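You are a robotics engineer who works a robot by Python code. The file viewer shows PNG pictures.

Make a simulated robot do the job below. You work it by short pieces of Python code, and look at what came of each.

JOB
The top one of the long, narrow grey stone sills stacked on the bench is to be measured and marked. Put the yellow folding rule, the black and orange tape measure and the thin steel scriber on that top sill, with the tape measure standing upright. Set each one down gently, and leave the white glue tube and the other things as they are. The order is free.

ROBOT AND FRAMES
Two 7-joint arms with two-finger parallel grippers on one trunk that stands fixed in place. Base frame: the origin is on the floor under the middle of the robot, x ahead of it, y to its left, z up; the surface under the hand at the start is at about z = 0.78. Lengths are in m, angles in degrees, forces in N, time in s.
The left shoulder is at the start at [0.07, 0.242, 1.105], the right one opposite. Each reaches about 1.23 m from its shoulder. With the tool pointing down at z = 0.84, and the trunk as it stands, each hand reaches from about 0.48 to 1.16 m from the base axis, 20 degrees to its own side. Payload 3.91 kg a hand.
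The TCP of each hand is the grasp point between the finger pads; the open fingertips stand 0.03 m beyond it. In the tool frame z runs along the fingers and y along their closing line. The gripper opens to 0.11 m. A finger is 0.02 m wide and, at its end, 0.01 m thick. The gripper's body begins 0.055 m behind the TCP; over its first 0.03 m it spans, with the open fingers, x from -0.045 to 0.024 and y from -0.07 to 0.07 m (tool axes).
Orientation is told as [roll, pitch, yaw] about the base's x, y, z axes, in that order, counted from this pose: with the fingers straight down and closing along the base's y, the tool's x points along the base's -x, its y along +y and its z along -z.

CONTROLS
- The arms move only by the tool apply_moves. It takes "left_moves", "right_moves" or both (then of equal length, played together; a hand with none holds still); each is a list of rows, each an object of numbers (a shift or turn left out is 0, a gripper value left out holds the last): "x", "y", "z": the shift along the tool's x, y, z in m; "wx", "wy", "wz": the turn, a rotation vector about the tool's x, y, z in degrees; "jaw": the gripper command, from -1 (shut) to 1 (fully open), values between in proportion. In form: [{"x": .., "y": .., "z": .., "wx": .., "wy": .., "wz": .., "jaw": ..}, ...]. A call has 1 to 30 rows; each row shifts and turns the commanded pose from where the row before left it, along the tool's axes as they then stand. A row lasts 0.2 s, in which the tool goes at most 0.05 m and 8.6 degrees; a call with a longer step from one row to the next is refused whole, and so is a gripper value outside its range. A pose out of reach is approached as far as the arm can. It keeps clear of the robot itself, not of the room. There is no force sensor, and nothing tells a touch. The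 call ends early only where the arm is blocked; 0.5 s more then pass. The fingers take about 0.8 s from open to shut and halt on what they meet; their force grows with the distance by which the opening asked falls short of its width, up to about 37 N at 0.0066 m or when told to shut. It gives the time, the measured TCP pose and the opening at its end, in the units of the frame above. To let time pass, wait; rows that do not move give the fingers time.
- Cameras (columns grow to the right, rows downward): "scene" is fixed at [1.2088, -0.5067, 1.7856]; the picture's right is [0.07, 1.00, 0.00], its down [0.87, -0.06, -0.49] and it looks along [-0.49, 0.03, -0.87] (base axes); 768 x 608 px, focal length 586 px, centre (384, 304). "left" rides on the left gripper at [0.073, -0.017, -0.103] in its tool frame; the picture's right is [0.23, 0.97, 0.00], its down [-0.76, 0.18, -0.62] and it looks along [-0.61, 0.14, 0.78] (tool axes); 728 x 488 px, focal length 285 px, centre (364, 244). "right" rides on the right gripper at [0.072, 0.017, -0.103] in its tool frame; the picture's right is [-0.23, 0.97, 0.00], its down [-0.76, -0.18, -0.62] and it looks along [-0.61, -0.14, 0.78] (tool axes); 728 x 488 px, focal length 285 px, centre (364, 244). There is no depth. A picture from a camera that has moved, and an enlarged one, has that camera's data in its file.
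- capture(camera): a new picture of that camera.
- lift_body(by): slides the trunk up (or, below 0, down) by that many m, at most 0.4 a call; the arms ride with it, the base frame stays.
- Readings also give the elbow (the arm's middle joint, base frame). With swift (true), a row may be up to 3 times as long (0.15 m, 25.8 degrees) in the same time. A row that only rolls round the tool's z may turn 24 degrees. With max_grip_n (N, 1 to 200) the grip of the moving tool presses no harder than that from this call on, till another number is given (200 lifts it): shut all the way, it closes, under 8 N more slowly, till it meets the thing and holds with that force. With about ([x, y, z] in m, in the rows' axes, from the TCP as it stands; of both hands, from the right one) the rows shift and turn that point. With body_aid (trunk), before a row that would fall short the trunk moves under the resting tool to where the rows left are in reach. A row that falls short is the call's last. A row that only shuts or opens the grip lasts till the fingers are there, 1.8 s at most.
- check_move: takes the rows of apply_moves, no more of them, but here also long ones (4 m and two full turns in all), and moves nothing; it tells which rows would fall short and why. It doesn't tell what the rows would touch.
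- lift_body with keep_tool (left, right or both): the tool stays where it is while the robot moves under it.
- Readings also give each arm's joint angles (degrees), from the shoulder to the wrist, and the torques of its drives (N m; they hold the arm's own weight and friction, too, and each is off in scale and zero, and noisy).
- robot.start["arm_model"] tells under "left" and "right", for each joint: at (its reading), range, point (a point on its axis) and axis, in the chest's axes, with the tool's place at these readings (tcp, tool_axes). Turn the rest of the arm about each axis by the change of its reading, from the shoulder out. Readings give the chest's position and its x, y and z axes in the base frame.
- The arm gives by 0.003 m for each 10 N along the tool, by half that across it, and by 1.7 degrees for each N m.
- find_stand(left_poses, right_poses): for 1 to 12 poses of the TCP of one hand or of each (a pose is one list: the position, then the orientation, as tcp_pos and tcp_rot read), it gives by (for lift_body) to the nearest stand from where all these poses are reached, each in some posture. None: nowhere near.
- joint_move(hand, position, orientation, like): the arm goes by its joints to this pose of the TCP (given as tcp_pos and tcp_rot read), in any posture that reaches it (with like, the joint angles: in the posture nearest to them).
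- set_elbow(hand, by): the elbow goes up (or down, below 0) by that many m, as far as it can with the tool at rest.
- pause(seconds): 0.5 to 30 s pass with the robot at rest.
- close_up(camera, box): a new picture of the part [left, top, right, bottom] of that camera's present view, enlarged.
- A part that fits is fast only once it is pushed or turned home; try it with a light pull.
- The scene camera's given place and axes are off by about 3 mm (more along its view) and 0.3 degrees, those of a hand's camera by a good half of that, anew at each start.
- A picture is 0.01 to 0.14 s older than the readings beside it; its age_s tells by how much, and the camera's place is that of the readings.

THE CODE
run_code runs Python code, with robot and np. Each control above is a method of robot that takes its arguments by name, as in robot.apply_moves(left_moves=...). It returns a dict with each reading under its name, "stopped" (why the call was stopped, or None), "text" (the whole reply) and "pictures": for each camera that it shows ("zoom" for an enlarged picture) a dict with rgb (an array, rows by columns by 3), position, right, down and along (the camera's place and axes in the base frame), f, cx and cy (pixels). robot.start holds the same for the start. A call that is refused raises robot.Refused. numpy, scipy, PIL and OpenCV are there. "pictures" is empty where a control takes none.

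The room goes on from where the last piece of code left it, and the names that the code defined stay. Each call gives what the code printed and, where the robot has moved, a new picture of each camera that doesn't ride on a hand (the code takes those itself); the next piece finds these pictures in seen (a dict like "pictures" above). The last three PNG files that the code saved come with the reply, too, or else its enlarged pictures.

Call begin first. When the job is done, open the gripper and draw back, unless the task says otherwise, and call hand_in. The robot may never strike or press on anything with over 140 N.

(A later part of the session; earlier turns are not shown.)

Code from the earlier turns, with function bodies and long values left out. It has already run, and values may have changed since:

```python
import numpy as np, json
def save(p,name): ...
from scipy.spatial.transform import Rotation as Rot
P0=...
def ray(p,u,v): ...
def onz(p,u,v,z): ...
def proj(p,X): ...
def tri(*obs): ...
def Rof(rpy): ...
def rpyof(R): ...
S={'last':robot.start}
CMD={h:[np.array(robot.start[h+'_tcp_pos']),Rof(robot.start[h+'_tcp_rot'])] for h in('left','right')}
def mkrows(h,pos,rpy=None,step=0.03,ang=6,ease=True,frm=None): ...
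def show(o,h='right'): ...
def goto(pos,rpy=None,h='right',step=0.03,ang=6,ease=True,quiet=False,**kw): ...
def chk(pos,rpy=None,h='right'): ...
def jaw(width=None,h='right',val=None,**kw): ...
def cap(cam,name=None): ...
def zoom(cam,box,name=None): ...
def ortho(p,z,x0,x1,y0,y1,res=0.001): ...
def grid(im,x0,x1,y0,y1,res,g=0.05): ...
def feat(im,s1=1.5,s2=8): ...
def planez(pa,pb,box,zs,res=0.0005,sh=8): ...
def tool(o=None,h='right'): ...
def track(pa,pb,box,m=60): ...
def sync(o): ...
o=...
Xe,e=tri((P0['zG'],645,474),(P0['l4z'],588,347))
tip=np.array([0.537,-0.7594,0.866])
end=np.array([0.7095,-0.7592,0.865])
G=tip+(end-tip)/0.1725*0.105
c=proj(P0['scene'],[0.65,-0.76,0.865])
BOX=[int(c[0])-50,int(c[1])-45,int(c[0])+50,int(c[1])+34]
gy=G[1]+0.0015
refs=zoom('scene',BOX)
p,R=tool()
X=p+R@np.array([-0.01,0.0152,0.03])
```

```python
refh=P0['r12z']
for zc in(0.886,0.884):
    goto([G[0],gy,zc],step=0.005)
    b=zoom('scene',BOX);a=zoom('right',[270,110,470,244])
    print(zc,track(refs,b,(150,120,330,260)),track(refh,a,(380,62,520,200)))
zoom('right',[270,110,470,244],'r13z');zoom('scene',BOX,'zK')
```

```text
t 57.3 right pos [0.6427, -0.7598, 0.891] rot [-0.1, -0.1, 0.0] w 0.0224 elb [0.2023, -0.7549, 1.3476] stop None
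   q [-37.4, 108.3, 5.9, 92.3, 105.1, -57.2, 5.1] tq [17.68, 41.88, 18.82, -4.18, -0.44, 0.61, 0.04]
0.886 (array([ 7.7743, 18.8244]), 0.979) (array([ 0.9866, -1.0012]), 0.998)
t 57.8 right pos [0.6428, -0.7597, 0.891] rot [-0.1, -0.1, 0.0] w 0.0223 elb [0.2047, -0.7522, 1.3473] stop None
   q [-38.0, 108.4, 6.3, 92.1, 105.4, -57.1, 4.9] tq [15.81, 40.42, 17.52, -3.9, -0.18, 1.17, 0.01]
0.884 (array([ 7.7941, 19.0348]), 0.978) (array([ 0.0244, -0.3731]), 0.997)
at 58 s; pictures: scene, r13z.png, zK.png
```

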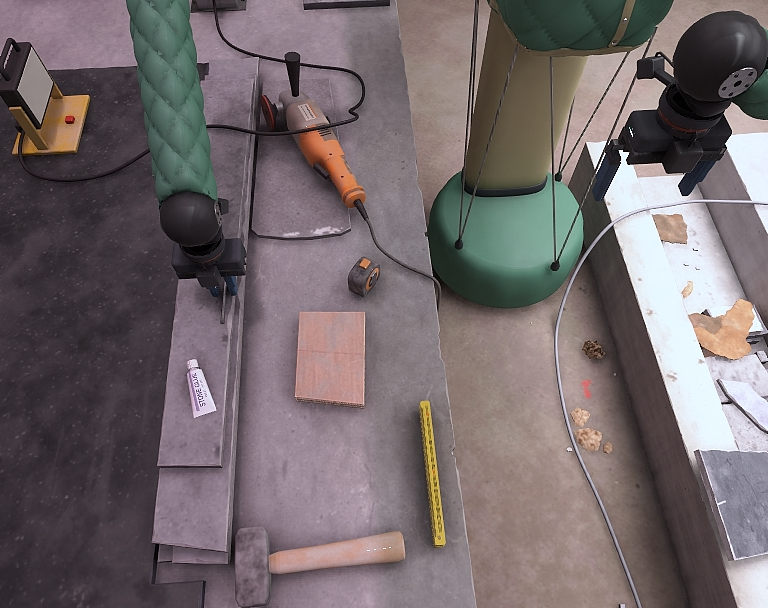

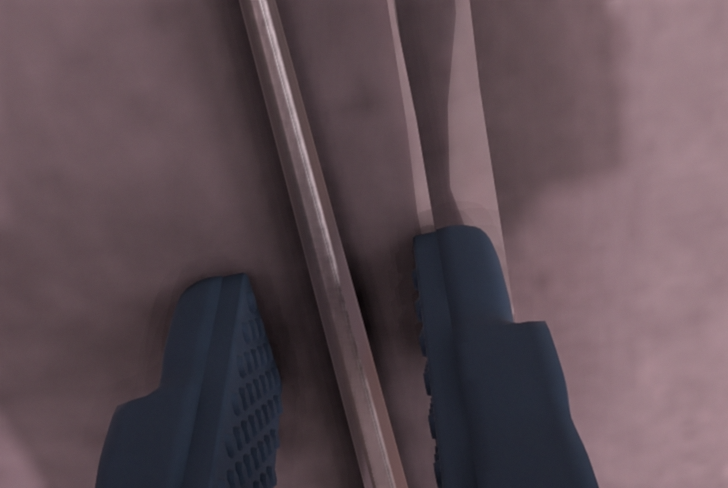

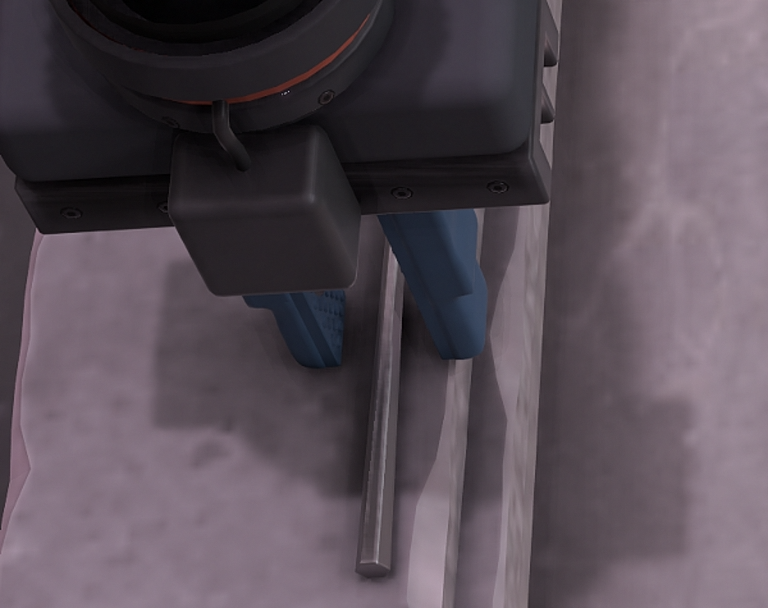

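```python
goto([G[0],gy,0.8888],step=0.005)
o=jaw(val=-1,max_grip_n=12)
HB=[270,0,430,230]
h0=zoom('right',HB);s0=zoom('scene',BOX)
goto([G[0],gy,0.894],step=0.002)
h1=zoom('right',HB,'h1');s1=zoom('scene',BOX)
o=robot.pause(seconds=3);show(o)
h2=zoom('right',HB,'h2');s2=zoom('scene',BOX,'zK')
print(h1['rgb'].shape)
print('scene end',track(s0,s1,(345,530,405,590),15),track(s1,s2,(345,530,405,590),15))
print('scene hand',track(s0,s1,(170,160,360,300),25),track(s1,s2,(170,160,360,300),15))
```

```text
t 58.3 right pos [0.6427, -0.7599, 0.8897] rot [-0.1, 0.1, 0.1] w 0.0224 elb [0.2057, -0.7558, 1.3488] stop None
   q [-37.5, 108.4, 6.1, 92.3, 105.2, -57.3, 5.1] tq [16.19, 43.87, 18.68, -5.21, -0.04, 0.58, 0.12]
t 60.2 right pos [0.6436, -0.7596, 0.89] rot [-0.1, -0.1, 0.2] w 0.0068 elb [0.203, -0.7581, 1.3476] stop None
   q [-37.1, 108.1, 5.9, 92.5, 104.8, -57.2, 5.1] tq [18.79, 44.62, 19.77, -4.07, -0.19, 0.47, 0.18]
t 61.3 right pos [0.6435, -0.7589, 0.8951] rot [-0.2, -0.1, 0.2] w 0.0068 elb [0.2036, -0.7572, 1.3495] stop None
   q [-36.2, 108.0, 5.6, 92.8, 104.7, -57.7, 5.3] tq [18.53, 45.32, 21.54, -6.17, -0.29, 0.09, 0.0]
t 64.3 right pos [0.6434, -0.759, 0.895] rot [-0.2, -0.1, 0.2] w 0.0068 elb [0.2036, -0.7572, 1.3495] stop None
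   q [-36.2, 108.0, 5.6, 92.8, 104.7, -57.7, 5.3] tq [19.33, 44.64, 22.31, -5.38, -0.23, 0.44, -0.03]
(488, 728, 3)
scene end (array([-0.6753, -4.9071]), 0.778) (array([-0.2338, -0.056 ]), 0.99)
scene hand (array([ -0.9921, -12.4478]), 0.982) (array([-0.2887,  0.178 ]), 0.997)
at 64 s; pictures: scene, h1.png, h2.png, zK.png
```

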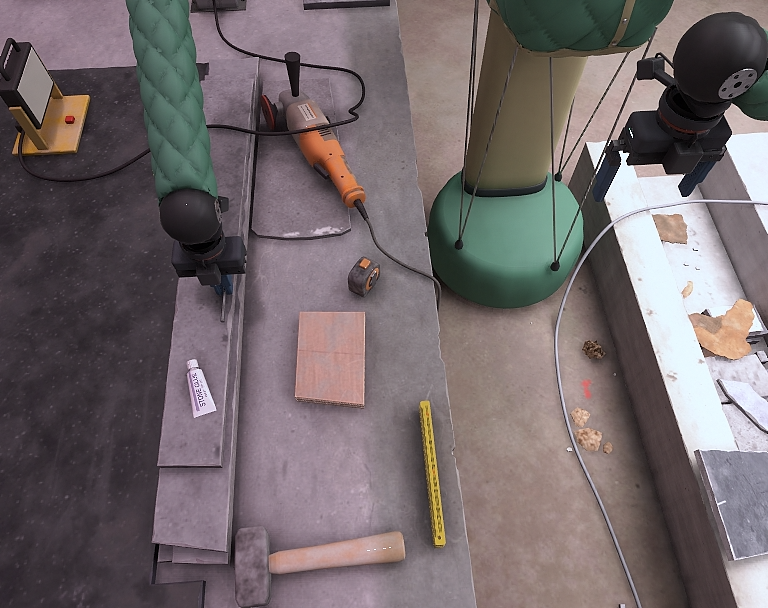

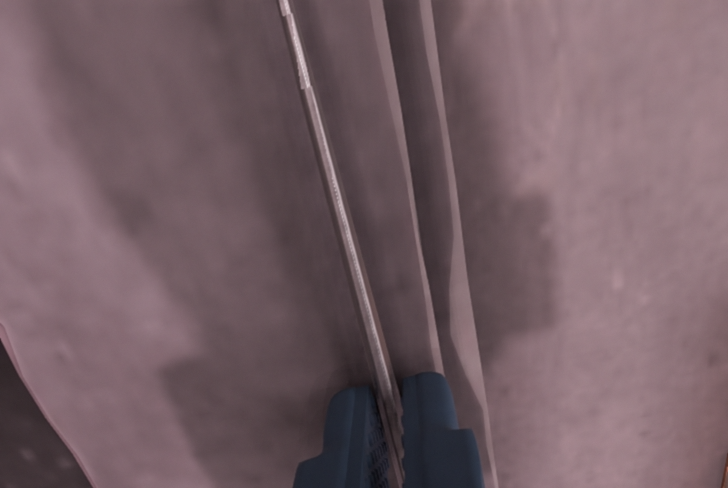

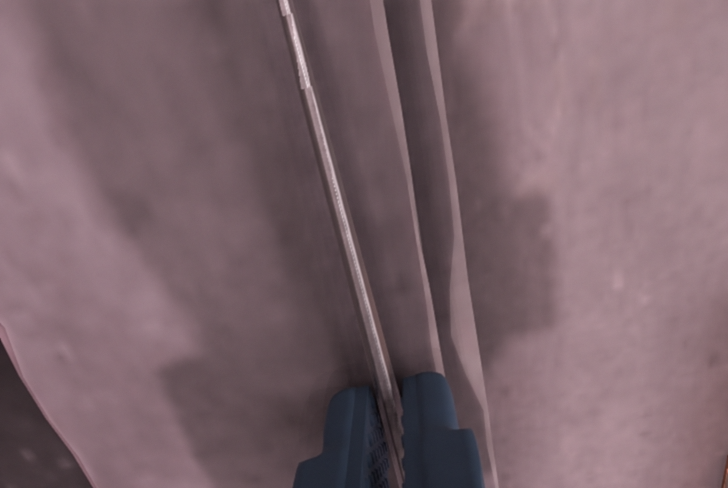

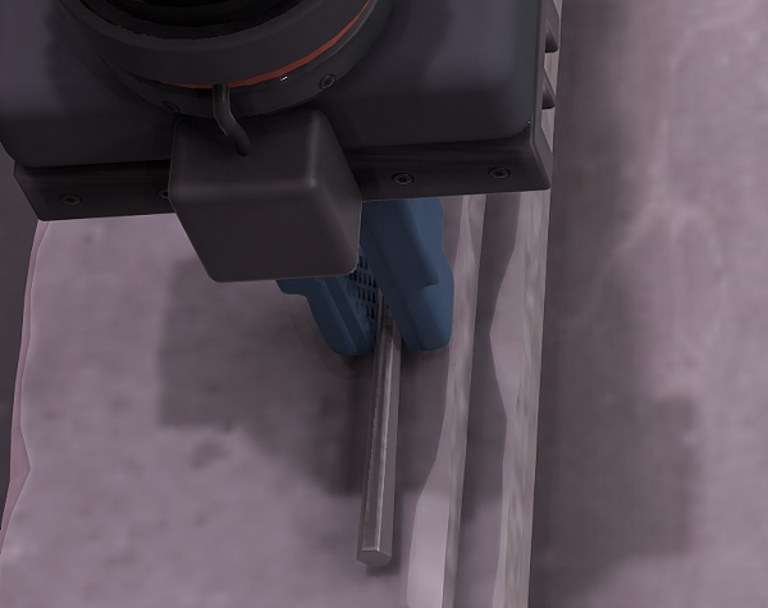

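```python
goto([G[0],gy,0.914],step=0.004)
goto([G[0],-0.778,0.914],step=0.004)
o=goto([G[0],-0.778,0.895],step=0.004)
zoom('right',HB,'h1')
if o['right_gripper_width']>0.004:
    goto([G[0],-0.778,0.891],step=0.0015)
    goto([G[0],-0.778,0.8885],step=0.001)
zoom('right',HB,'h2');zoom('scene',BOX,'zK')
```

```text
t 66.3 right pos [0.6425, -0.7591, 0.9152] rot [-0.2, -0.1, 0.2] w 0.0068 elb [0.1927, -0.7547, 1.3601] stop None
   q [-32.8, 108.0, 4.0, 93.2, 104.9, -59.5, 5.1] tq [18.06, 47.59, 20.5, -6.05, -0.2, 0.06, 0.0]
t 68.5 right pos [0.6423, -0.7806, 0.915] rot [-0.1, -0.1, 0.2] w 0.0068 elb [0.1902, -0.7569, 1.348] stop None
   q [-33.1, 107.2, 4.4, 91.0, 105.4, -60.2, 2.7] tq [17.21, 47.28, 21.56, -6.11, -0.32, 0.25, 0.03]
t 70.5 right pos [0.6416, -0.779, 0.8962] rot [-0.2, -0.1, 0.2] w 0.0068 elb [0.1963, -0.7568, 1.3453] stop None
   q [-36.5, 107.5, 5.7, 90.6, 105.5, -58.2, 2.7] tq [18.53, 46.19, 20.6, -5.42, -0.29, -0.02, -0.13]
t 71.6 right pos [0.6425, -0.7797, 0.8914] rot [-0.1, -0.1, 0.2] w 0.0068 elb [0.1971, -0.7558, 1.3443] stop None
   q [-37.0, 107.5, 5.9, 90.4, 105.5, -57.8, 2.6] tq [18.2, 44.84, 20.02, -5.93, 0.05, 0.11, 0.05]
t 72.7 right pos [0.6419, -0.7801, 0.8897] rot [-0.2, -0.2, 0.2] w 0.0068 elb [0.1988, -0.7577, 1.3426] stop None
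   q [-37.4, 107.6, 6.0, 90.3, 105.5, -57.7, 2.7] tq [19.02, 44.13, 20.09, -4.86, 0.19, 0.49, 0.08]
at 73 s; pictures: scene, h1.png, h2.png, zK.png
```

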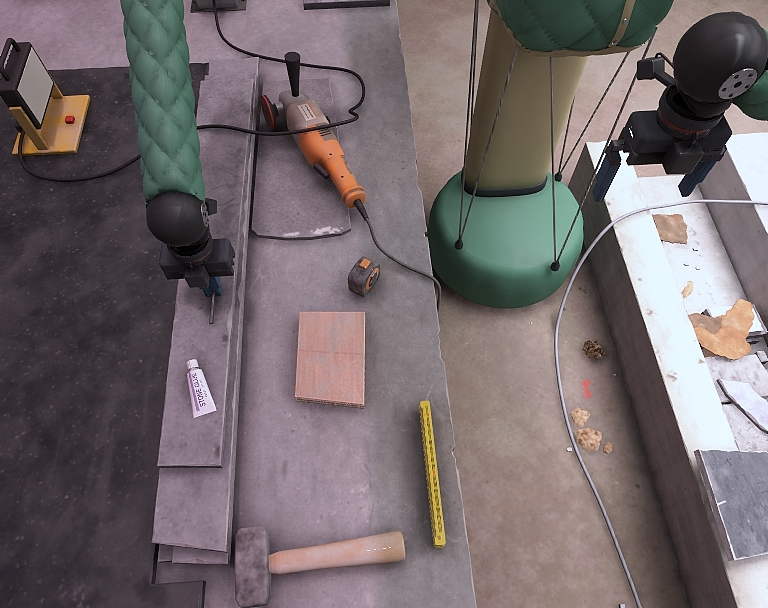

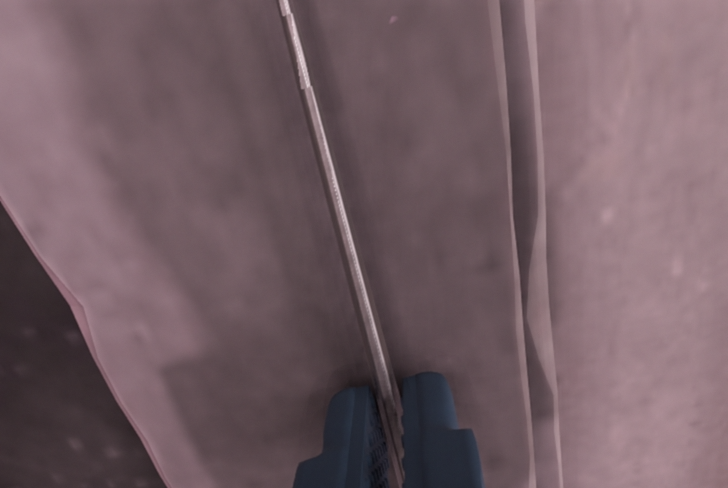

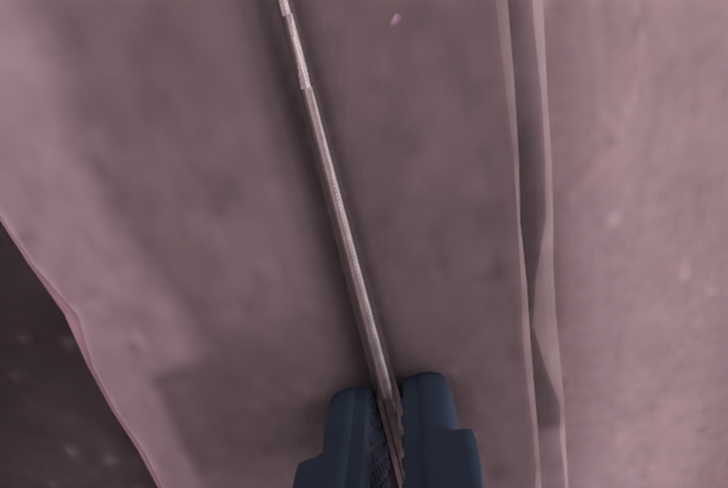

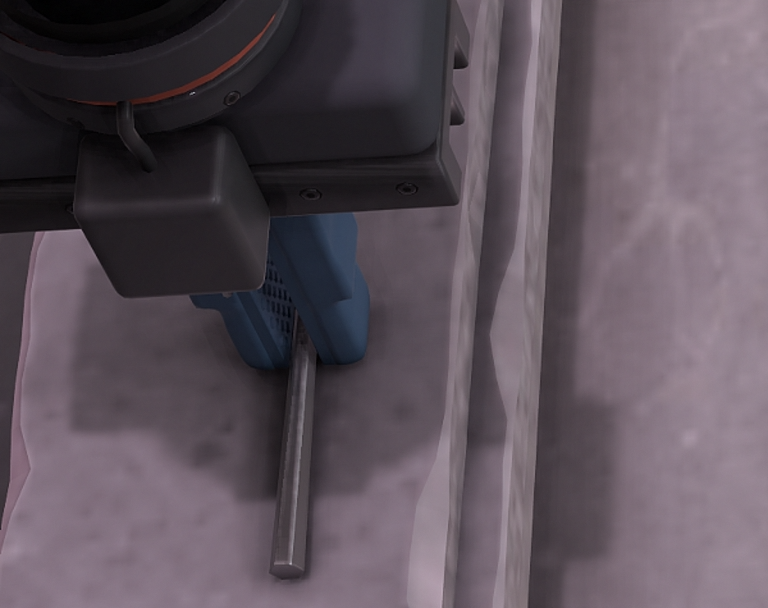

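```python
def slowopen(w0,w1,n=4,h='right'):
    rows=[{'jaw':float(w/0.11*2-1)} for w in np.linspace(w0,w1,n+1)[1:]]
    o=robot.apply_moves(**{h+'_moves':rows});S['last']=o;show(o,h);return o
slowopen(0.007,0.022,3)
goto([G[0],-0.778,0.92],step=0.006)
zoom('scene',BOX,'zK')
goto([G[0],-0.778,1.0],step=0.025)
jaw(0.05)
chk([0.93,-0.40,0.98],[0,0,0])
goto([0.93,-0.40,0.98],[0,0,0],step=0.035)
cap('right','r14');zoom('right',[220,0,520,300],'r14z')
```

```text
t 73.9 right pos [0.6422, -0.78, 0.8892] rot [0.0, 0.2, 0.3] w 0.0224 elb [0.2014, -0.7574, 1.3441] stop None
   q [-37.9, 107.7, 6.4, 90.1, 106.0, -57.8, 2.3] tq [17.03, 43.74, 19.19, -5.38, -0.13, 0.39, 0.01]
t 75.9 right pos [0.6414, -0.7797, 0.9231] rot [0.1, 0.1, 0.3] w 0.0224 elb [0.1896, -0.7585, 1.3515] stop None
   q [-31.6, 107.5, 3.5, 91.1, 106.0, -60.9, 2.3] tq [16.84, 47.97, 21.81, -3.75, -0.18, 0.17, 0.26]
t 77.5 right pos [0.644, -0.7794, 1.0006] rot [0.1, 0.1, 0.3] w 0.0224 elb [0.1619, -0.7524, 1.3733] stop None
   q [-20.9, 107.8, 0.1, 92.2, 106.7, -68.0, 2.1] tq [17.18, 52.11, 22.74, -6.46, -0.4, 0.05, 0.01]
t 78.0 right pos [0.6441, -0.7793, 1.0008] rot [0.0, -0.4, 0.2] w 0.0506 elb [0.163, -0.7595, 1.3714] stop None
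   q [-20.5, 107.6, -0.1, 92.4, 106.5, -67.8, 2.2] tq [17.57, 55.05, 23.06, -6.17, -0.17, 0.19, 0.02]
every row is in reach
t 82.2 right pos [0.9275, -0.3995, 0.9812] rot [0.1, -0.1, 0.3] w 0.0506 elb [0.4904, -0.5335, 1.4129] stop None
   q [-63.0, 145.2, 34.1, 77.2, 124.3, -59.6, 21.7] tq [37.0, 12.89, 16.65, -11.58, -0.22, 0.21, -0.29]
at 82 s; pictures: scene, zK.png, r14.png, r14z.png
```

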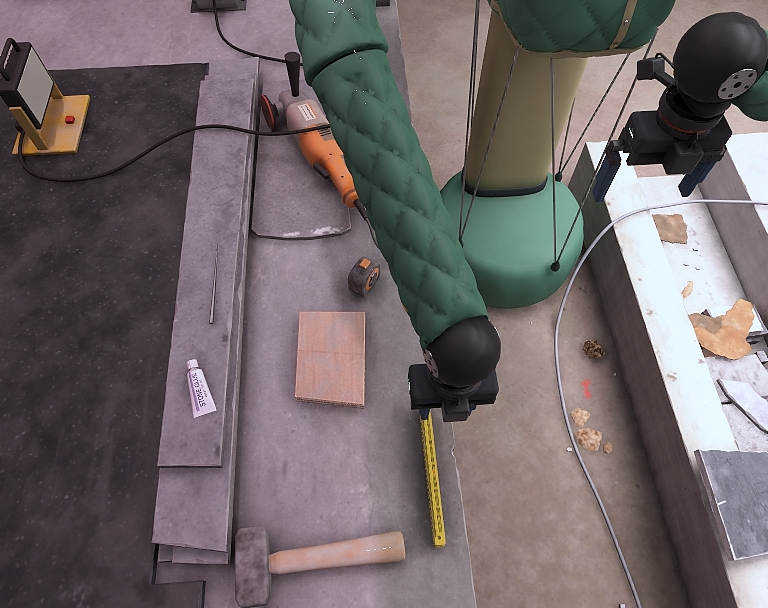

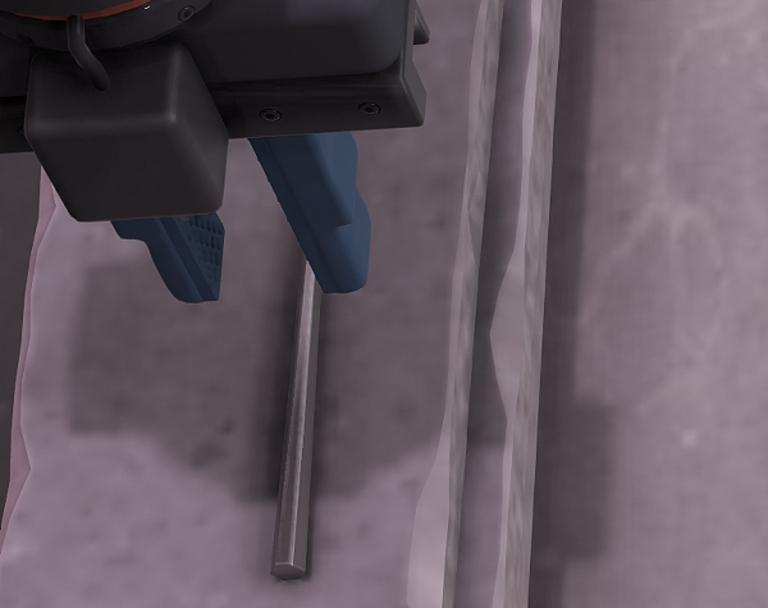

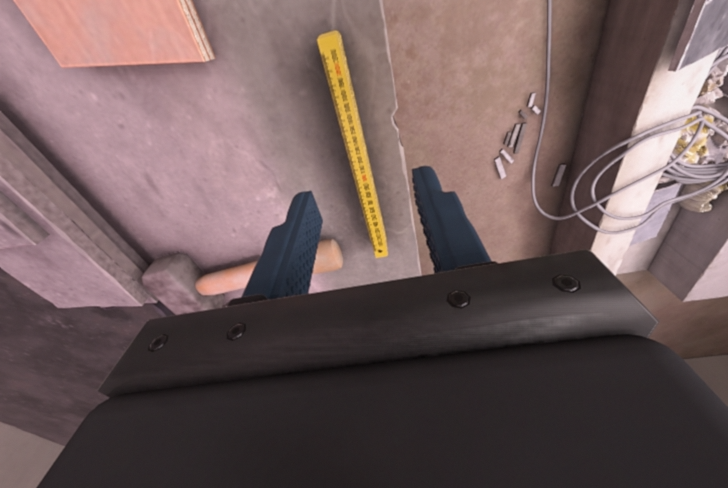

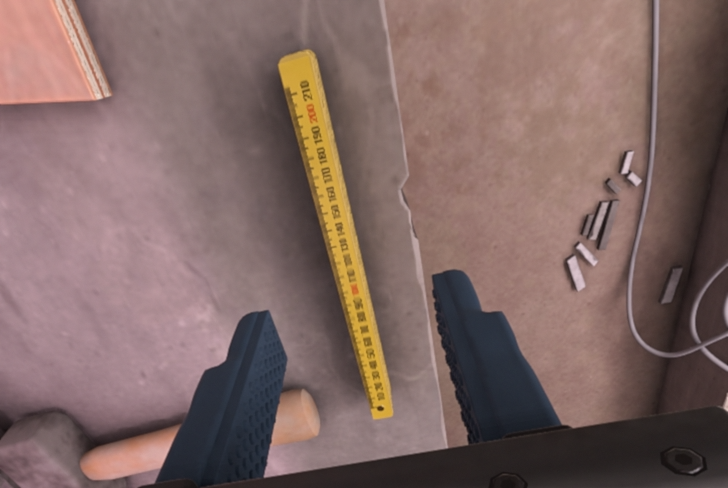

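```python
print('hole',tri((P0['zC'],382,504),(P0['r14z'],380,409)))
print('200',tri((P0['zC'],344,110),(P0['r14z'],312,114)))
print('100',tri((P0['zC'],365,295),(P0['r14z'],354,289)))
print('near end',tri((P0['zC'],336,67),(P0['r14z'],295,57)))
print('far end',tri((P0['zC'],385,527),(P0['r14z'],383,417)))
for zz in(0.812,):
  for uv in[(279,64),(313,56),(373,418),(393,416)]: print(onz(P0['r14z'],*uv,zz))
chk([0.975,-0.405,0.82],[0,0,0])
print(robot.find_stand(right_poses=[[0.975,-0.405,0.82,0,0,0],[0.62,-0.818,0.90,0,0,0]])['text'])
```

```text
hole (array([ 1.0828, -0.4135,  0.8141]), [0.0017, 0.0017])
200 (array([ 0.8849, -0.4106,  0.8172]), [0.0009, 0.0009])
100 (array([ 0.9823, -0.4107,  0.814 ]), [0.0018, 0.0018])
near end (array([ 0.8612, -0.4121,  0.8185]), [0.0005, 0.0005])
far end (array([ 1.093 , -0.4131,  0.8121]), [0.0017, 0.0017])
[ 0.8619 -0.4216  0.812 ]
[ 0.8626 -0.4049  0.812 ]
[ 1.0918 -0.4225  0.812 ]
[ 1.0933 -0.407   0.812 ]
right hand would fall short: row 1, 2 (row 1: joint 1, 2 at its end (1 is at the shoulder); short by 0.062 m and 0.0 degrees; another posture of the arm reaches the last pose; with body_aid the robot looks for a place from which the rows are in reach)
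by: -0.1
at 82 s; pictures: scene
```

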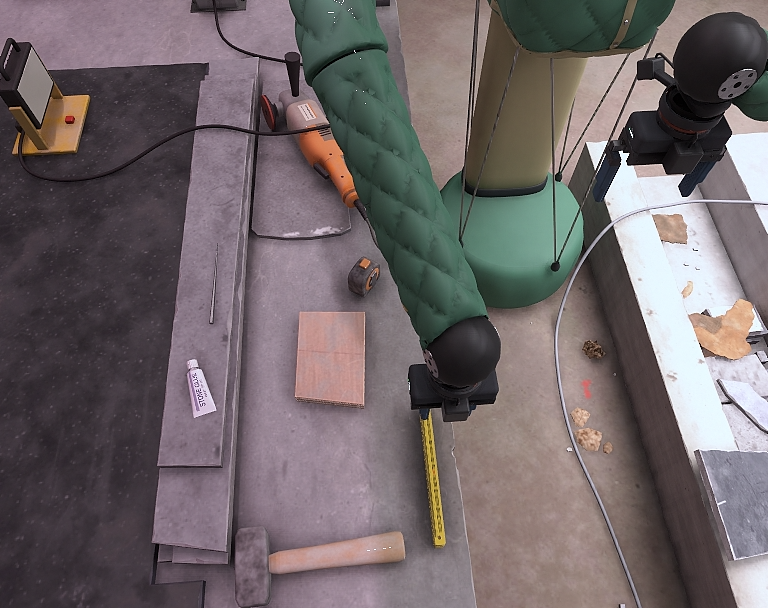

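```python
o=robot.lift_body(by=-0.15,keep_tool='right');show(o);show(o,'left');sync(o);print(o['chest position'],o['trunk travel left (down, up)'])
chk([0.977,-0.413,0.817],[0,0,0])
```

```text
t 85.2 right pos [0.9276, -0.4, 0.9812] rot [0.1, -0.2, 0.2] w 0.0506 elb [0.4588, -0.5364, 1.3266] stop None
   q [-54.1, 144.8, 35.9, 76.2, 127.1, -70.0, 20.2] tq [35.81, 16.52, 16.51, -12.07, -0.12, 0.22, -0.15]
t 85.2 left pos [0.7015, -0.1178, 1.0296] rot [0.0, 0.1, 0.0] w 0.1102 elb [0.6015, 0.3309, 1.0207] stop None
   q [81.2, 12.9, -63.7, 99.5, 84.3, -115.1, 83.3] tq [46.5, 3.07, 8.39, 5.18, -0.37, 0.02, -0.17]
[0.0121, -0.0037, 1.0851] [-0.528, 0.412]
right hand would fall short: row 2 (row 2: joint 1, 2 at its end (1 is at the shoulder); short by 0.052 m and 0.0 degrees; another posture of the arm reaches the last pose; with body_aid the robot looks for a place from which the rows are in reach)
at 85 s; pictures: scene
```

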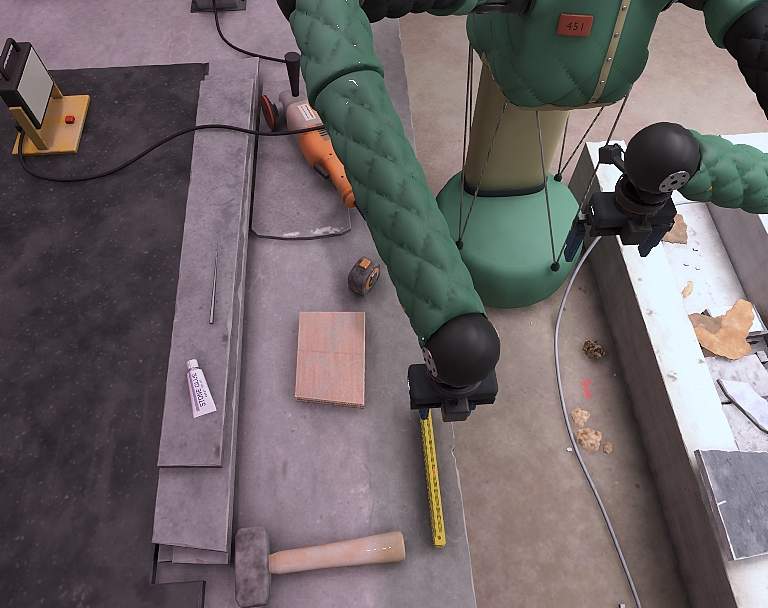

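```python
from scipy.optimize import least_squares
AM=robot.start['arm_model']['right']
CH=np.array(S['last']['chest position']);CA=np.array(S['last']['chest axes']).T
LIM=np.array(AM['range'])
def fk(q,dz=0):
    R=np.eye(3);t=np.zeros(3);pts=[]
    for i in range(7):
        pt=np.array(AM['point'][i]);ax=np.array(AM['axis'][i]);ax/=np.linalg.norm(ax)
        pts.append(R@pt+t)
        Ri=Rot.from_rotvec(ax*np.radians(q[i]-AM['at'][i])).as_matrix()
        t=R@(pt-Ri@pt)+t;R=R@Ri
    c=CH+[0,0,dz]
    return CA@(R@np.array(AM['tcp'])+t)+c, CA@R@np.array(AM['tool_axes']).T,[CA@p+c for p in pts]
p,R,pts=fk(S['last']['right_joint angles']);print(p,rpyof(R),pts[3])
def iks(pos,rpy,dz,n=60,seed=0):
    rng=np.random.default_rng(seed);Rt=Rof(rpy);out=[]
    for k in range(n):
        q0=rng.uniform(LIM[:,0]+3,LIM[:,1]-3)
        def f(q):
            p,R,_=fk(q,dz);return np.concatenate([(p-pos)*10,Rot.from_matrix(R@Rt.T).as_rotvec()])
        s=least_squares(f,q0,bounds=(LIM[:,0]+2,LIM[:,1]-2),max_nfev=60,x_scale=30)
        if s.cost<1e-5: out.append((s.x,fk(s.x,dz)[2][3]))
    return sorted(out,key=lambda a:-a[1][2])
for dz in(0,0.12):
  for pos in([0.977,-0.413,0.817],[0.62,-0.818,0.897]):
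    print(dz,pos)
    for q,e in iks(np.array(pos),[0,0,0],dz,24): print('  ',np.round(q),np.round(e,2))
```

```text
[ 0.92   -0.397   0.9927] [-0.2109 -0.6358  0.2623] [ 0.4593 -0.5346  1.3278]
0 [0.977, -0.413, 0.817]
   [110.  -7. 145.  64.  42.  59. 148.] [ 0.59 -0.2   1.24]
   [110.  -7. 145.  64.  42.  59. 148.] [ 0.59 -0.2   1.24]
   [ 110.   -7.  144.   63. -137.  -59.  -33.] [ 0.59 -0.19  1.24]
   [ 110.   30. -145.   63.  129.  -62.   14.] [ 0.53 -0.5   1.22]
   [ 103.  -14.  126.   63. -117.  -68.  -40.] [ 0.6  -0.14  1.18]
   [100. -16. 121.  63.  68.  70. 139.] [ 0.6  -0.13  1.16]
   [  86.   41.  -92.   63.  -90.   84. -158.] [ 0.5  -0.57  1.06]
   [ 84.  41. -87.  63.  87. -86.  22.] [ 0.5  -0.57  1.04]
   [  77.   40.  -74.   63. -102.   92. -158.] [ 0.5  -0.56  1.  ]
   [ 73.  39. -67.  63.  73. -95.  21.] [ 0.5  -0.56  0.97]
   [ 76. -18.  72.  63. 108.  96. 138.] [ 0.58 -0.11  0.97]
   [  66.   36.  -50.   63.   61. -102.   18.] [ 0.5  -0.53  0.92]
   [  60.   30.  -33.   63.   46. -109.   12.] [ 0.5  -0.49  0.87]
   [  57.   26.  -24.   63.   37. -112.    9.] [ 0.51 -0.46  0.85]
   [  57.   25.  -23.   63.   36. -113.    8.] [ 0.51 -0.46  0.84]
0 [0.62, -0.818, 0.897]
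   [-31. 140. -29.  89. -18.  45. 146.] [ 0.31 -0.6   1.42]
   [ 134.   23.  136.   89. -155.  -46.  -64.] [ 0.44 -0.48  1.41]
   [ 132.   21.  133.   89. -150.  -48.  -68.] [ 0.46 -0.46  1.4 ]
   [ 128.   18.  128.   89. -139.  -51.  -75.] [ 0.49 -0.43  1.38]
   [-19. 121. -15.  89. 125. -59. -10.] [ 0.19 -0.71  1.33]
   [-19. 121. -15.  89. -55.  59. 170.] [ 0.19 -0.71  1.33]
   [-19. 120. -15.  89. -55.  59. 170.] [ 0.19 -0.71  1.33]
   [-13. 107.  -5.  89. 108. -72.  -3.] [ 0.14 -0.76  1.23]
   [-12.  98.   3.  89.  99. -81.  -1.] [ 0.13 -0.78  1.16]
   [ 14.  84.  -8.  89.  84. -96.  -0.] [ 0.12 -0.78  1.04]
   [ 13.  83.  -5.  89.  83. -98.  -0.] [ 0.12 -0.78  1.03]
   [ 80.   5.  80.  89. 100. 100.  88.] [ 0.6  -0.33  1.  ]
   [  76.    6.   75.   89.  -75. -105.  -91.] [ 0.59 -0.33  0.96]
   [  70.    8.   70.   89.  -68. -111.  -89.] [ 0.58 -0.35  0.92]
   [ 69.   8.  68.  89. 113. 113.  92.] [ 0.57 -0.35  0.91]
0.12 [0.977, -0.413, 0.817]
   [ 101.   -6.  145.   59. -134.  -54.  -33.] [ 0.61 -0.21  1.28]
   [ 101.   29. -145.   59.  130.  -56.   13.] [ 0.55 -0.48  1.27]
   [ 100.   -8.  140.   59. -129.  -56.  -35.] [ 0.61 -0.19  1.27]
   [  98.   31. -137.   59.  122.  -59.   16.] [ 0.55 -0.5   1.25]
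   [ 97. -10. 133.  59.  59.  59. 142.] [ 0.61 -0.17  1.24]
   [  83.   38. -101.   59.  -87.   74. -159.] [ 0.52 -0.55  1.14]
   [ 71.  38. -77.  59.  77. -84.  20.] [ 0.5  -0.55  1.07]
   [  69.   38.  -72.   59. -107.   86. -161.] [ 0.5  -0.54  1.06]
   [  68.   37.  -70.   59. -108.   86. -161.] [ 0.5  -0.54  1.05]
   [ 63.  36. -59.  59.  64. -91.  17.] [ 0.49 -0.53  1.02]
   [ 67. -16.  68.  59. 116.  91. 141.] [ 0.57 -0.13  1.01]
   [  51.   23.  -22.   59.   33. -104.    6.] [ 0.49 -0.44  0.92]
   [  49.    6.   11.   59.   -4. -108.  -13.] [ 0.5  -0.31  0.88]
0.12 [0.62, -0.818, 0.897]
   [ 129.   31.  145.   87. -162.  -37.  -59.] [ 0.44 -0.54  1.46]
   [ 129.   31.  145.   87. -161.  -37.  -60.] [ 0.44 -0.54  1.46]
   [ 118.   21.  133.   87. -132.  -46.  -79.] [ 0.52 -0.46  1.42]
   [-33. 120. -12.  87. -53.  48. 169.] [ 0.25 -0.72  1.4 ]
   [ 102.   10.  116.   87. -105.  -63.  -91.] [ 0.59 -0.37  1.3 ]
   [-42.  96.  24.  87.  95. -72.  -0.] [ 0.14 -0.78  1.23]
   [-53.  94.  38.  87.  93. -74.  -0.] [ 0.14 -0.78  1.22]
   [ 14.  84. -20.  87.  84. -84.  -0.] [ 0.12 -0.78  1.14]
   [ 73.   4.  85.  87. 108.  96.  90.] [ 0.59 -0.32  1.05]
   [  64.    6.   76.   87.  -62. -104.  -86.] [ 0.56 -0.33  0.98]
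   [   8.   63.   10.   87.   62. -105.   -7.] [ 0.14 -0.73  0.98]
   [  10.   58.   14.   87.   55. -110.  -10.] [ 0.16 -0.7   0.94]
   [  11.   55.   16.   87. -129.  113.  168.] [ 0.17 -0.69  0.92]
   [  55.    9.   66.   87.  -50. -113.  -80.] [ 0.51 -0.36  0.91]
at 85 s; pictures: none, as the robot has not moved
```

```python
for pit in(-15,-20,-25,-30):
    print(pit);chk([0.968,-0.413,0.817],[0,pit,0])
for dz in(0,):
  for pos in([0.968,-0.413,0.817],):
    print(dz,pos)
    for q,e in iks(np.array(pos),[0,-25,0],dz,30): 
        if q[1]>90: print('  ',np.round(q),np.round(e,2))
```

```text
-15
every row is in reach
-20
every row is in reach
-25
every row is in reach
-30
every row is in reach
0 [0.968, -0.413, 0.817]
   [-63. 145.  29.  81. 108. -32.  35.] [ 0.49 -0.54  1.27]
   [-63. 144.  30.  81. 107. -33.  35.] [ 0.49 -0.54  1.26]
at 85 s; pictures: scene
```

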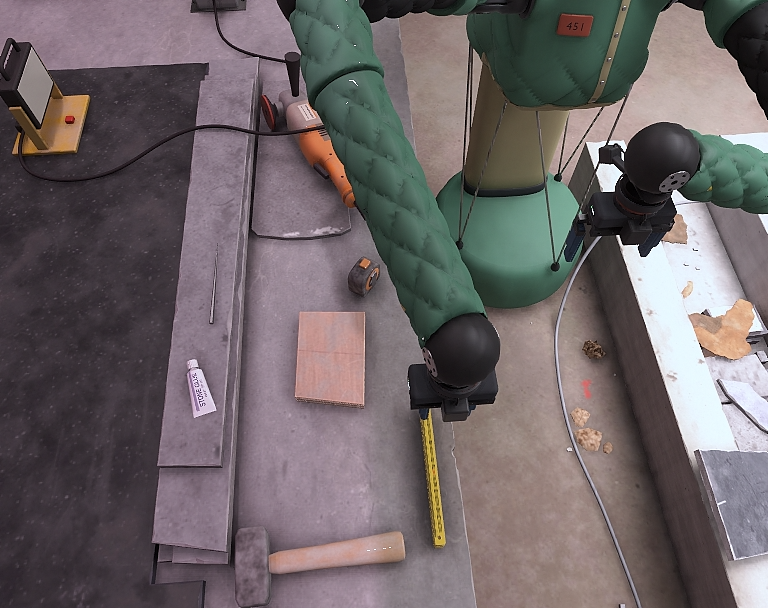

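```python
jaw(0.04)
goto([0.955,-0.413,0.93],[0,-25,-0.3],step=0.02,ang=5)
goto([0.968,-0.413,0.865],step=0.015)
cap('right','r15');zoom('right',[250,20,490,280],'r15z')
c=proj(P0['scene'],[0.977,-0.413,0.82]);RB=[int(c[0])-100,int(c[1])-80,int(c[0])+100,int(c[1])+79];zoom('scene',RB,'zL')
```

```text
t 86.2 right pos [0.9273, -0.3993, 0.9814] rot [0.0, 0.1, 0.3] w 0.04 elb [0.4557, -0.5321, 1.3262] stop None
   q [-54.1, 144.9, 35.9, 76.2, 127.2, -70.2, 20.2] tq [35.07, 14.9, 16.87, -12.16, -0.2, 0.38, 0.02]
t 88.0 right pos [0.9553, -0.4138, 0.929] rot [-0.3, -25.0, 0.0] w 0.04 elb [0.4342, -0.579, 1.306] stop None
   q [-54.5, 139.4, 35.0, 86.1, 104.8, -43.2, 35.3] tq [33.3, 18.08, 21.21, -12.42, -0.17, 0.58, 0.2]
t 90.4 right pos [0.9688, -0.4135, 0.8657] rot [-0.2, -24.9, -0.1] w 0.04 elb [0.4597, -0.5664, 1.274] stop None
   q [-59.8, 140.9, 34.6, 83.6, 103.3, -39.0, 36.4] tq [35.97, 15.72, 17.53, -11.54, -0.37, 0.45, 0.08]
at 90 s; pictures: scene, r15.png, r15z.png, zL.png
```

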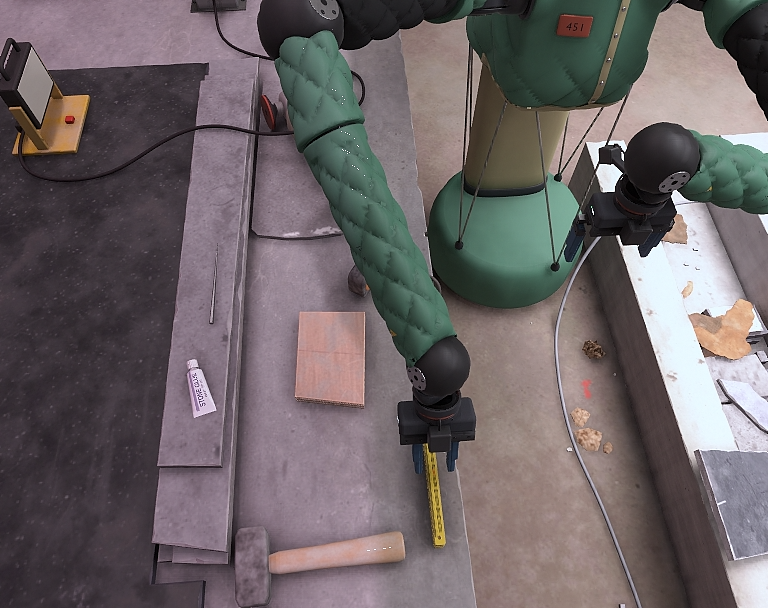

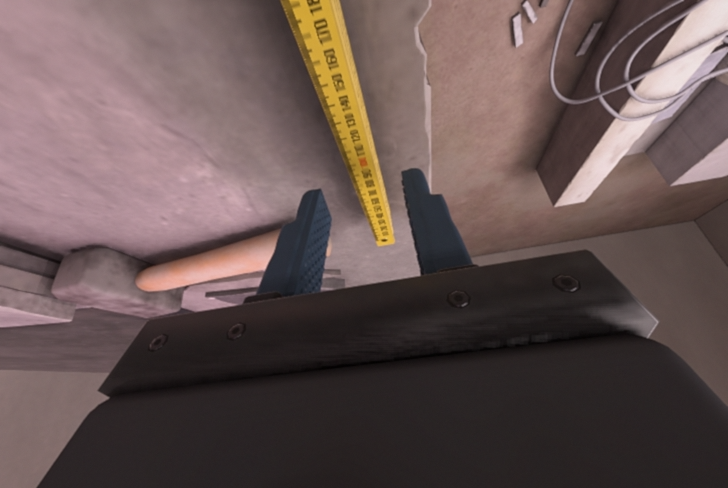

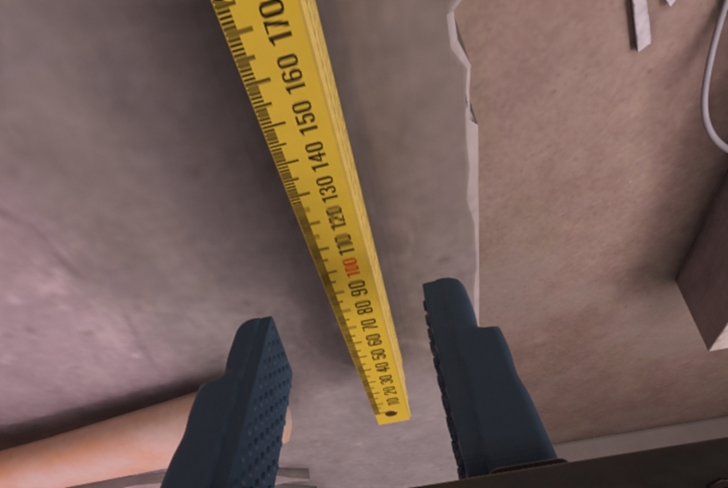

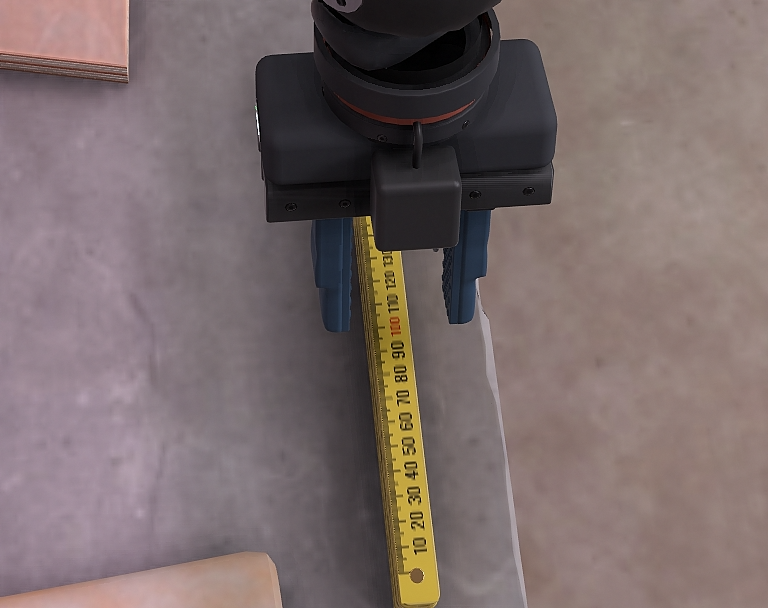

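```python
p,R=tool()
X,e=tri((P0['zL'],395,325),(P0['r15z'],351,268),(P0['r14z'],354,289));print('100',X,e)
X,e=tri((P0['zL'],417,576),(P0['r15z'],391,413),(P0['r14z'],380,409));print('hole',X,e)
for uv in[(210,0),(300,0),(378,424),(409,421)]:
    X=onz(P0['r15z'],*uv,0.816);print(X,R.T@(X-p))
goto([0.968,-0.4135,0.819],step=0.008)
cap('right','r16');zoom('scene',RB,'zL')
```

```text
100 [ 0.9821 -0.411   0.8146] [0.0017, 0.0003, 0.0015]
hole [ 1.0829 -0.4135  0.8136] [0.0021, 0.0004, 0.0018]
[ 0.9069 -0.4209  0.816 ] [ 0.0771 -0.0075  0.019 ]
[ 0.9109 -0.4053  0.816 ] [0.0734 0.0081 0.0207]
[ 1.0866 -0.421   0.816 ] [-0.0859 -0.0069  0.0947]
[ 1.0892 -0.4064  0.816 ] [-0.0883  0.0077  0.0958]
t 92.3 right pos [0.969, -0.4146, 0.8219] rot [-0.2, -24.9, -0.1] w 0.04 elb [0.4702, -0.5594, 1.2561] stop None
   q [-62.9, 141.6, 33.7, 83.0, 101.5, -35.8, 38.2] tq [34.68, 13.5, 18.24, -11.2, -0.58, 0.87, -0.06]
at 92 s; pictures: scene, r16.png, zL.png
```

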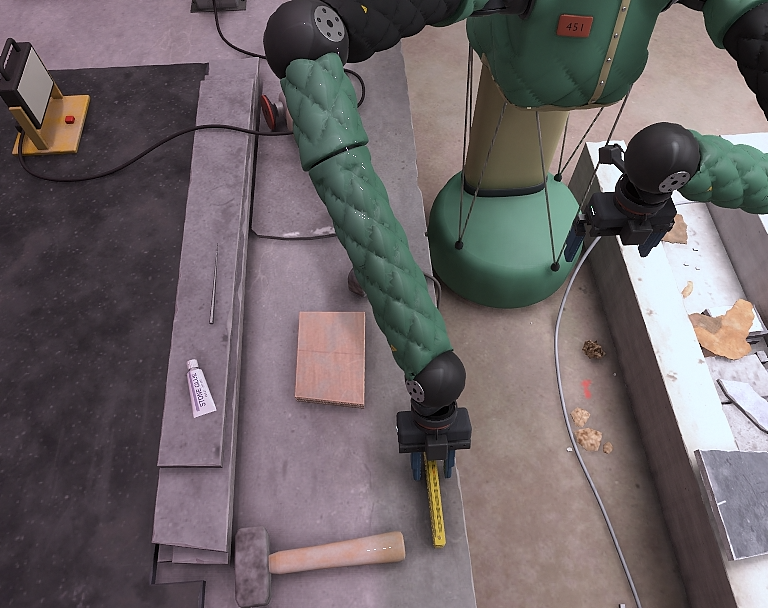

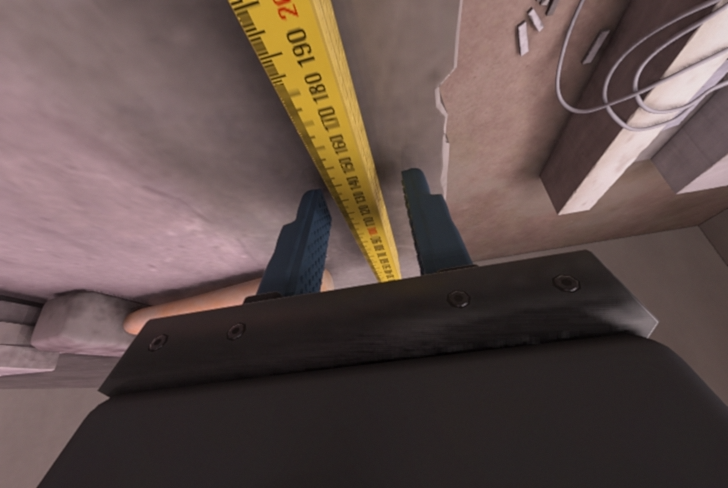

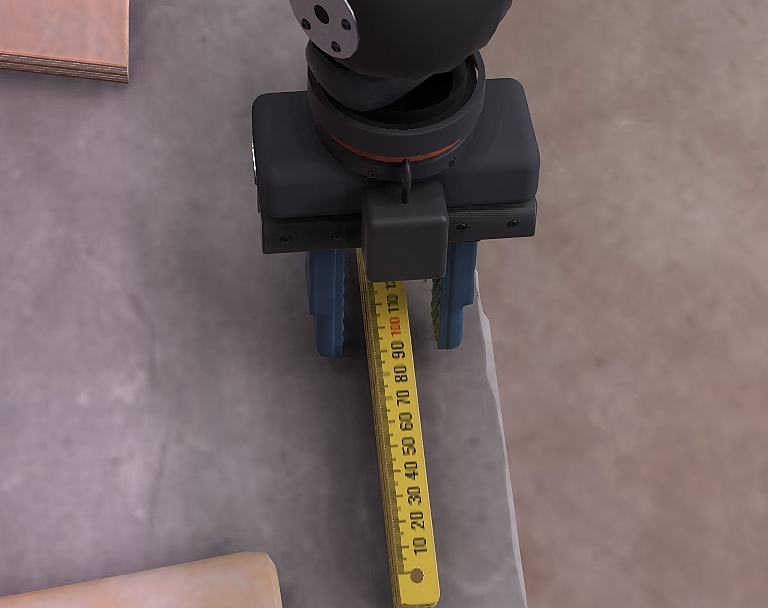

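```python
goto([0.968,-0.413,0.816],step=0.004)
o=jaw(val=-1,max_grip_n=25);o=robot.pause(seconds=0.5);show(o);zgrip_rule=o['right_tcp_pos'][2]
cap('right','r17')
goto([0.968,-0.413,0.835],step=0.005)
o=robot.pause(seconds=1.5);show(o)
cap('right','r18');zoom('scene',RB,'zL')
```

```text
t 92.9 right pos [0.9693, -0.4129, 0.8153] rot [-0.2, -24.9, -0.1] w 0.04 elb [0.4731, -0.5628, 1.254] stop None
   q [-63.1, 141.6, 33.7, 82.9, 101.4, -35.7, 38.3] tq [36.11, 13.76, 17.09, -9.64, -0.46, 0.52, 0.33]
t 94.6 right pos [0.9693, -0.4127, 0.8156] rot [-0.3, -25.0, -0.1] w 0.0166 elb [0.4731, -0.5628, 1.254] stop None
   q [-63.1, 141.6, 33.7, 82.9, 101.3, -35.5, 38.3] tq [35.53, 13.03, 18.53, -9.37, -0.74, 0.8, 0.09]
t 95.1 right pos [0.9695, -0.4127, 0.8156] rot [-0.3, -25.0, 0.0] w 0.0165 elb [0.4707, -0.5641, 1.2506] stop None
   q [-63.1, 141.6, 33.7, 82.9, 101.4, -35.6, 38.2] tq [35.14, 13.83, 17.8, -9.93, -0.69, 0.37, 0.26]
t 96.6 right pos [0.969, -0.4117, 0.8362] rot [-0.3, -24.8, 0.1] w 0.0165 elb [0.4707, -0.5655, 1.2621] stop None
   q [-61.8, 141.3, 34.1, 83.3, 102.1, -37.0, 37.5] tq [36.22, 14.55, 19.6, -12.0, -0.37, 0.7, -0.15]
t 98.1 right pos [0.969, -0.4116, 0.836] rot [-0.3, -24.8, 0.1] w 0.0165 elb [0.4707, -0.5655, 1.2621] stop None
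   q [-61.8, 141.3, 34.1, 83.3, 102.1, -37.0, 37.6] tq [34.82, 13.32, 18.81, -11.8, -0.5, 0.56, 0.18]
at 98 s; pictures: scene, r17.png, r18.png, zL.png
```

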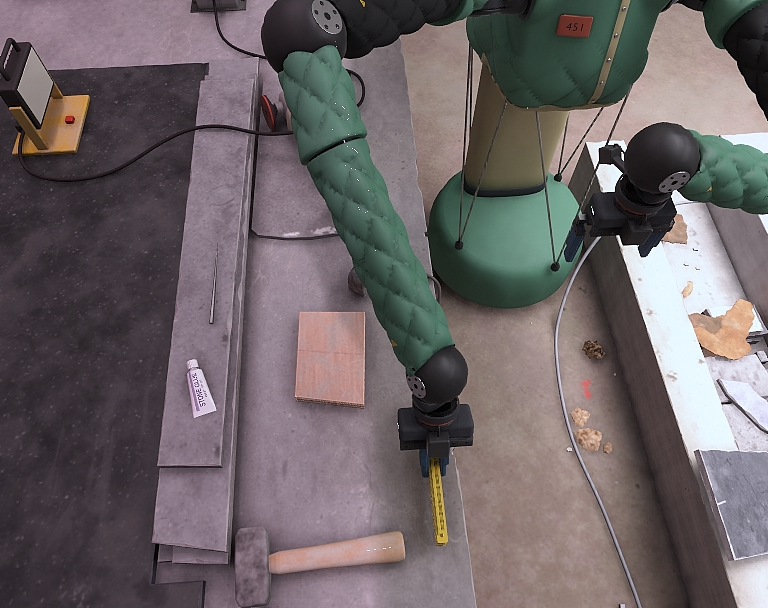

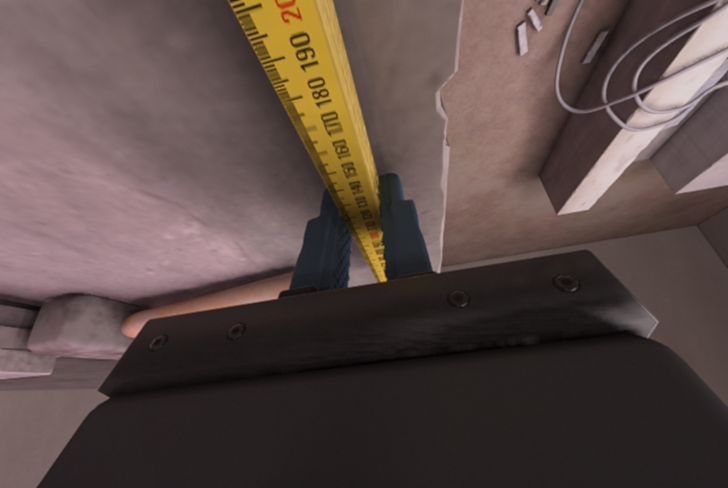

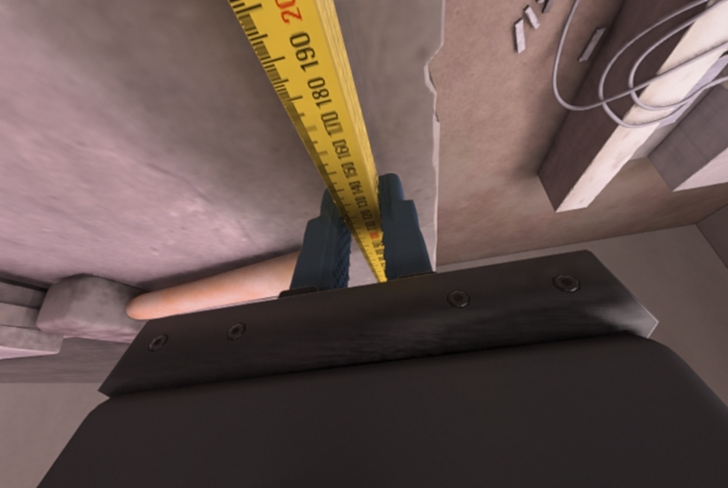

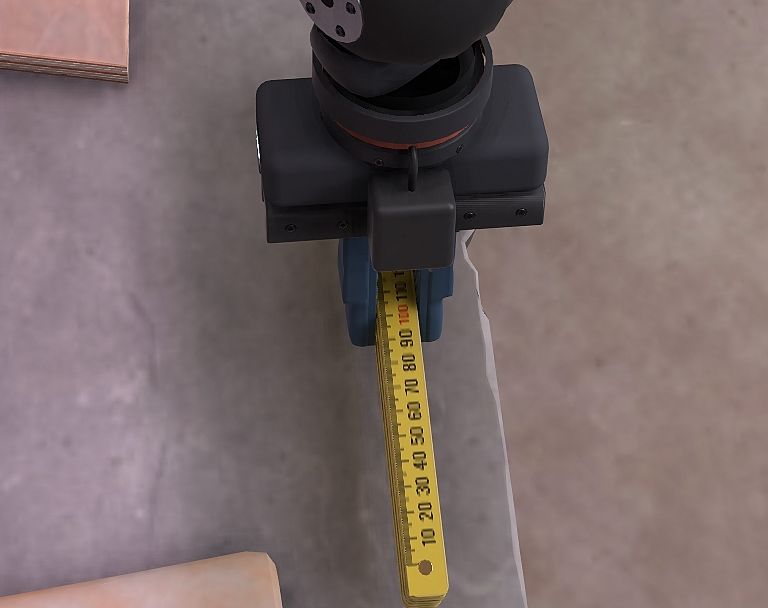

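```python
goto([0.96,-0.42,0.95],step=0.015)
goto([0.76,-0.62,0.95],step=0.02)
o=robot.lift_body(by=0.14,keep_tool='right');show(o);S['last']=o;print(o['chest position'])
CMD['left']=[np.array(o['left_tcp_pos']),Rof(o['left_tcp_rot'])]
chk([0.605,-0.818,0.95]);chk([0.605,-0.818,0.895])
cap('right','r19')
```

```text
t 100.4 right pos [0.961, -0.4203, 0.951] rot [-0.3, -24.8, 0.1] w 0.0165 elb [0.4293, -0.5834, 1.3073] stop None
   q [-54.0, 138.8, 36.4, 84.8, 106.0, -45.3, 33.1] tq [34.38, 19.14, 20.52, -12.16, -0.55, 0.8, -0.01]
t 104.2 right pos [0.7618, -0.6215, 0.9502] rot [-0.3, -24.8, 0.1] w 0.0165 elb [0.1993, -0.7464, 1.2371] stop None
   q [-29.6, 110.4, 20.9, 102.5, 94.5, -53.0, 24.2] tq [19.36, 44.71, 26.08, -6.86, -0.44, 0.77, 0.04]
t 107.0 right pos [0.7612, -0.6205, 0.9492] rot [-0.3, -24.8, 0.1] w 0.0165 elb [0.238, -0.7384, 1.3537] stop None
   q [-42.5, 111.7, 19.6, 102.1, 87.3, -40.0, 30.0] tq [23.1, 36.44, 21.9, -3.41, -0.51, 0.72, 0.21]
[0.0119, -0.0052, 1.2188]
every row is in reach
every row is in reach
at 107 s; pictures: scene, r19.png
```

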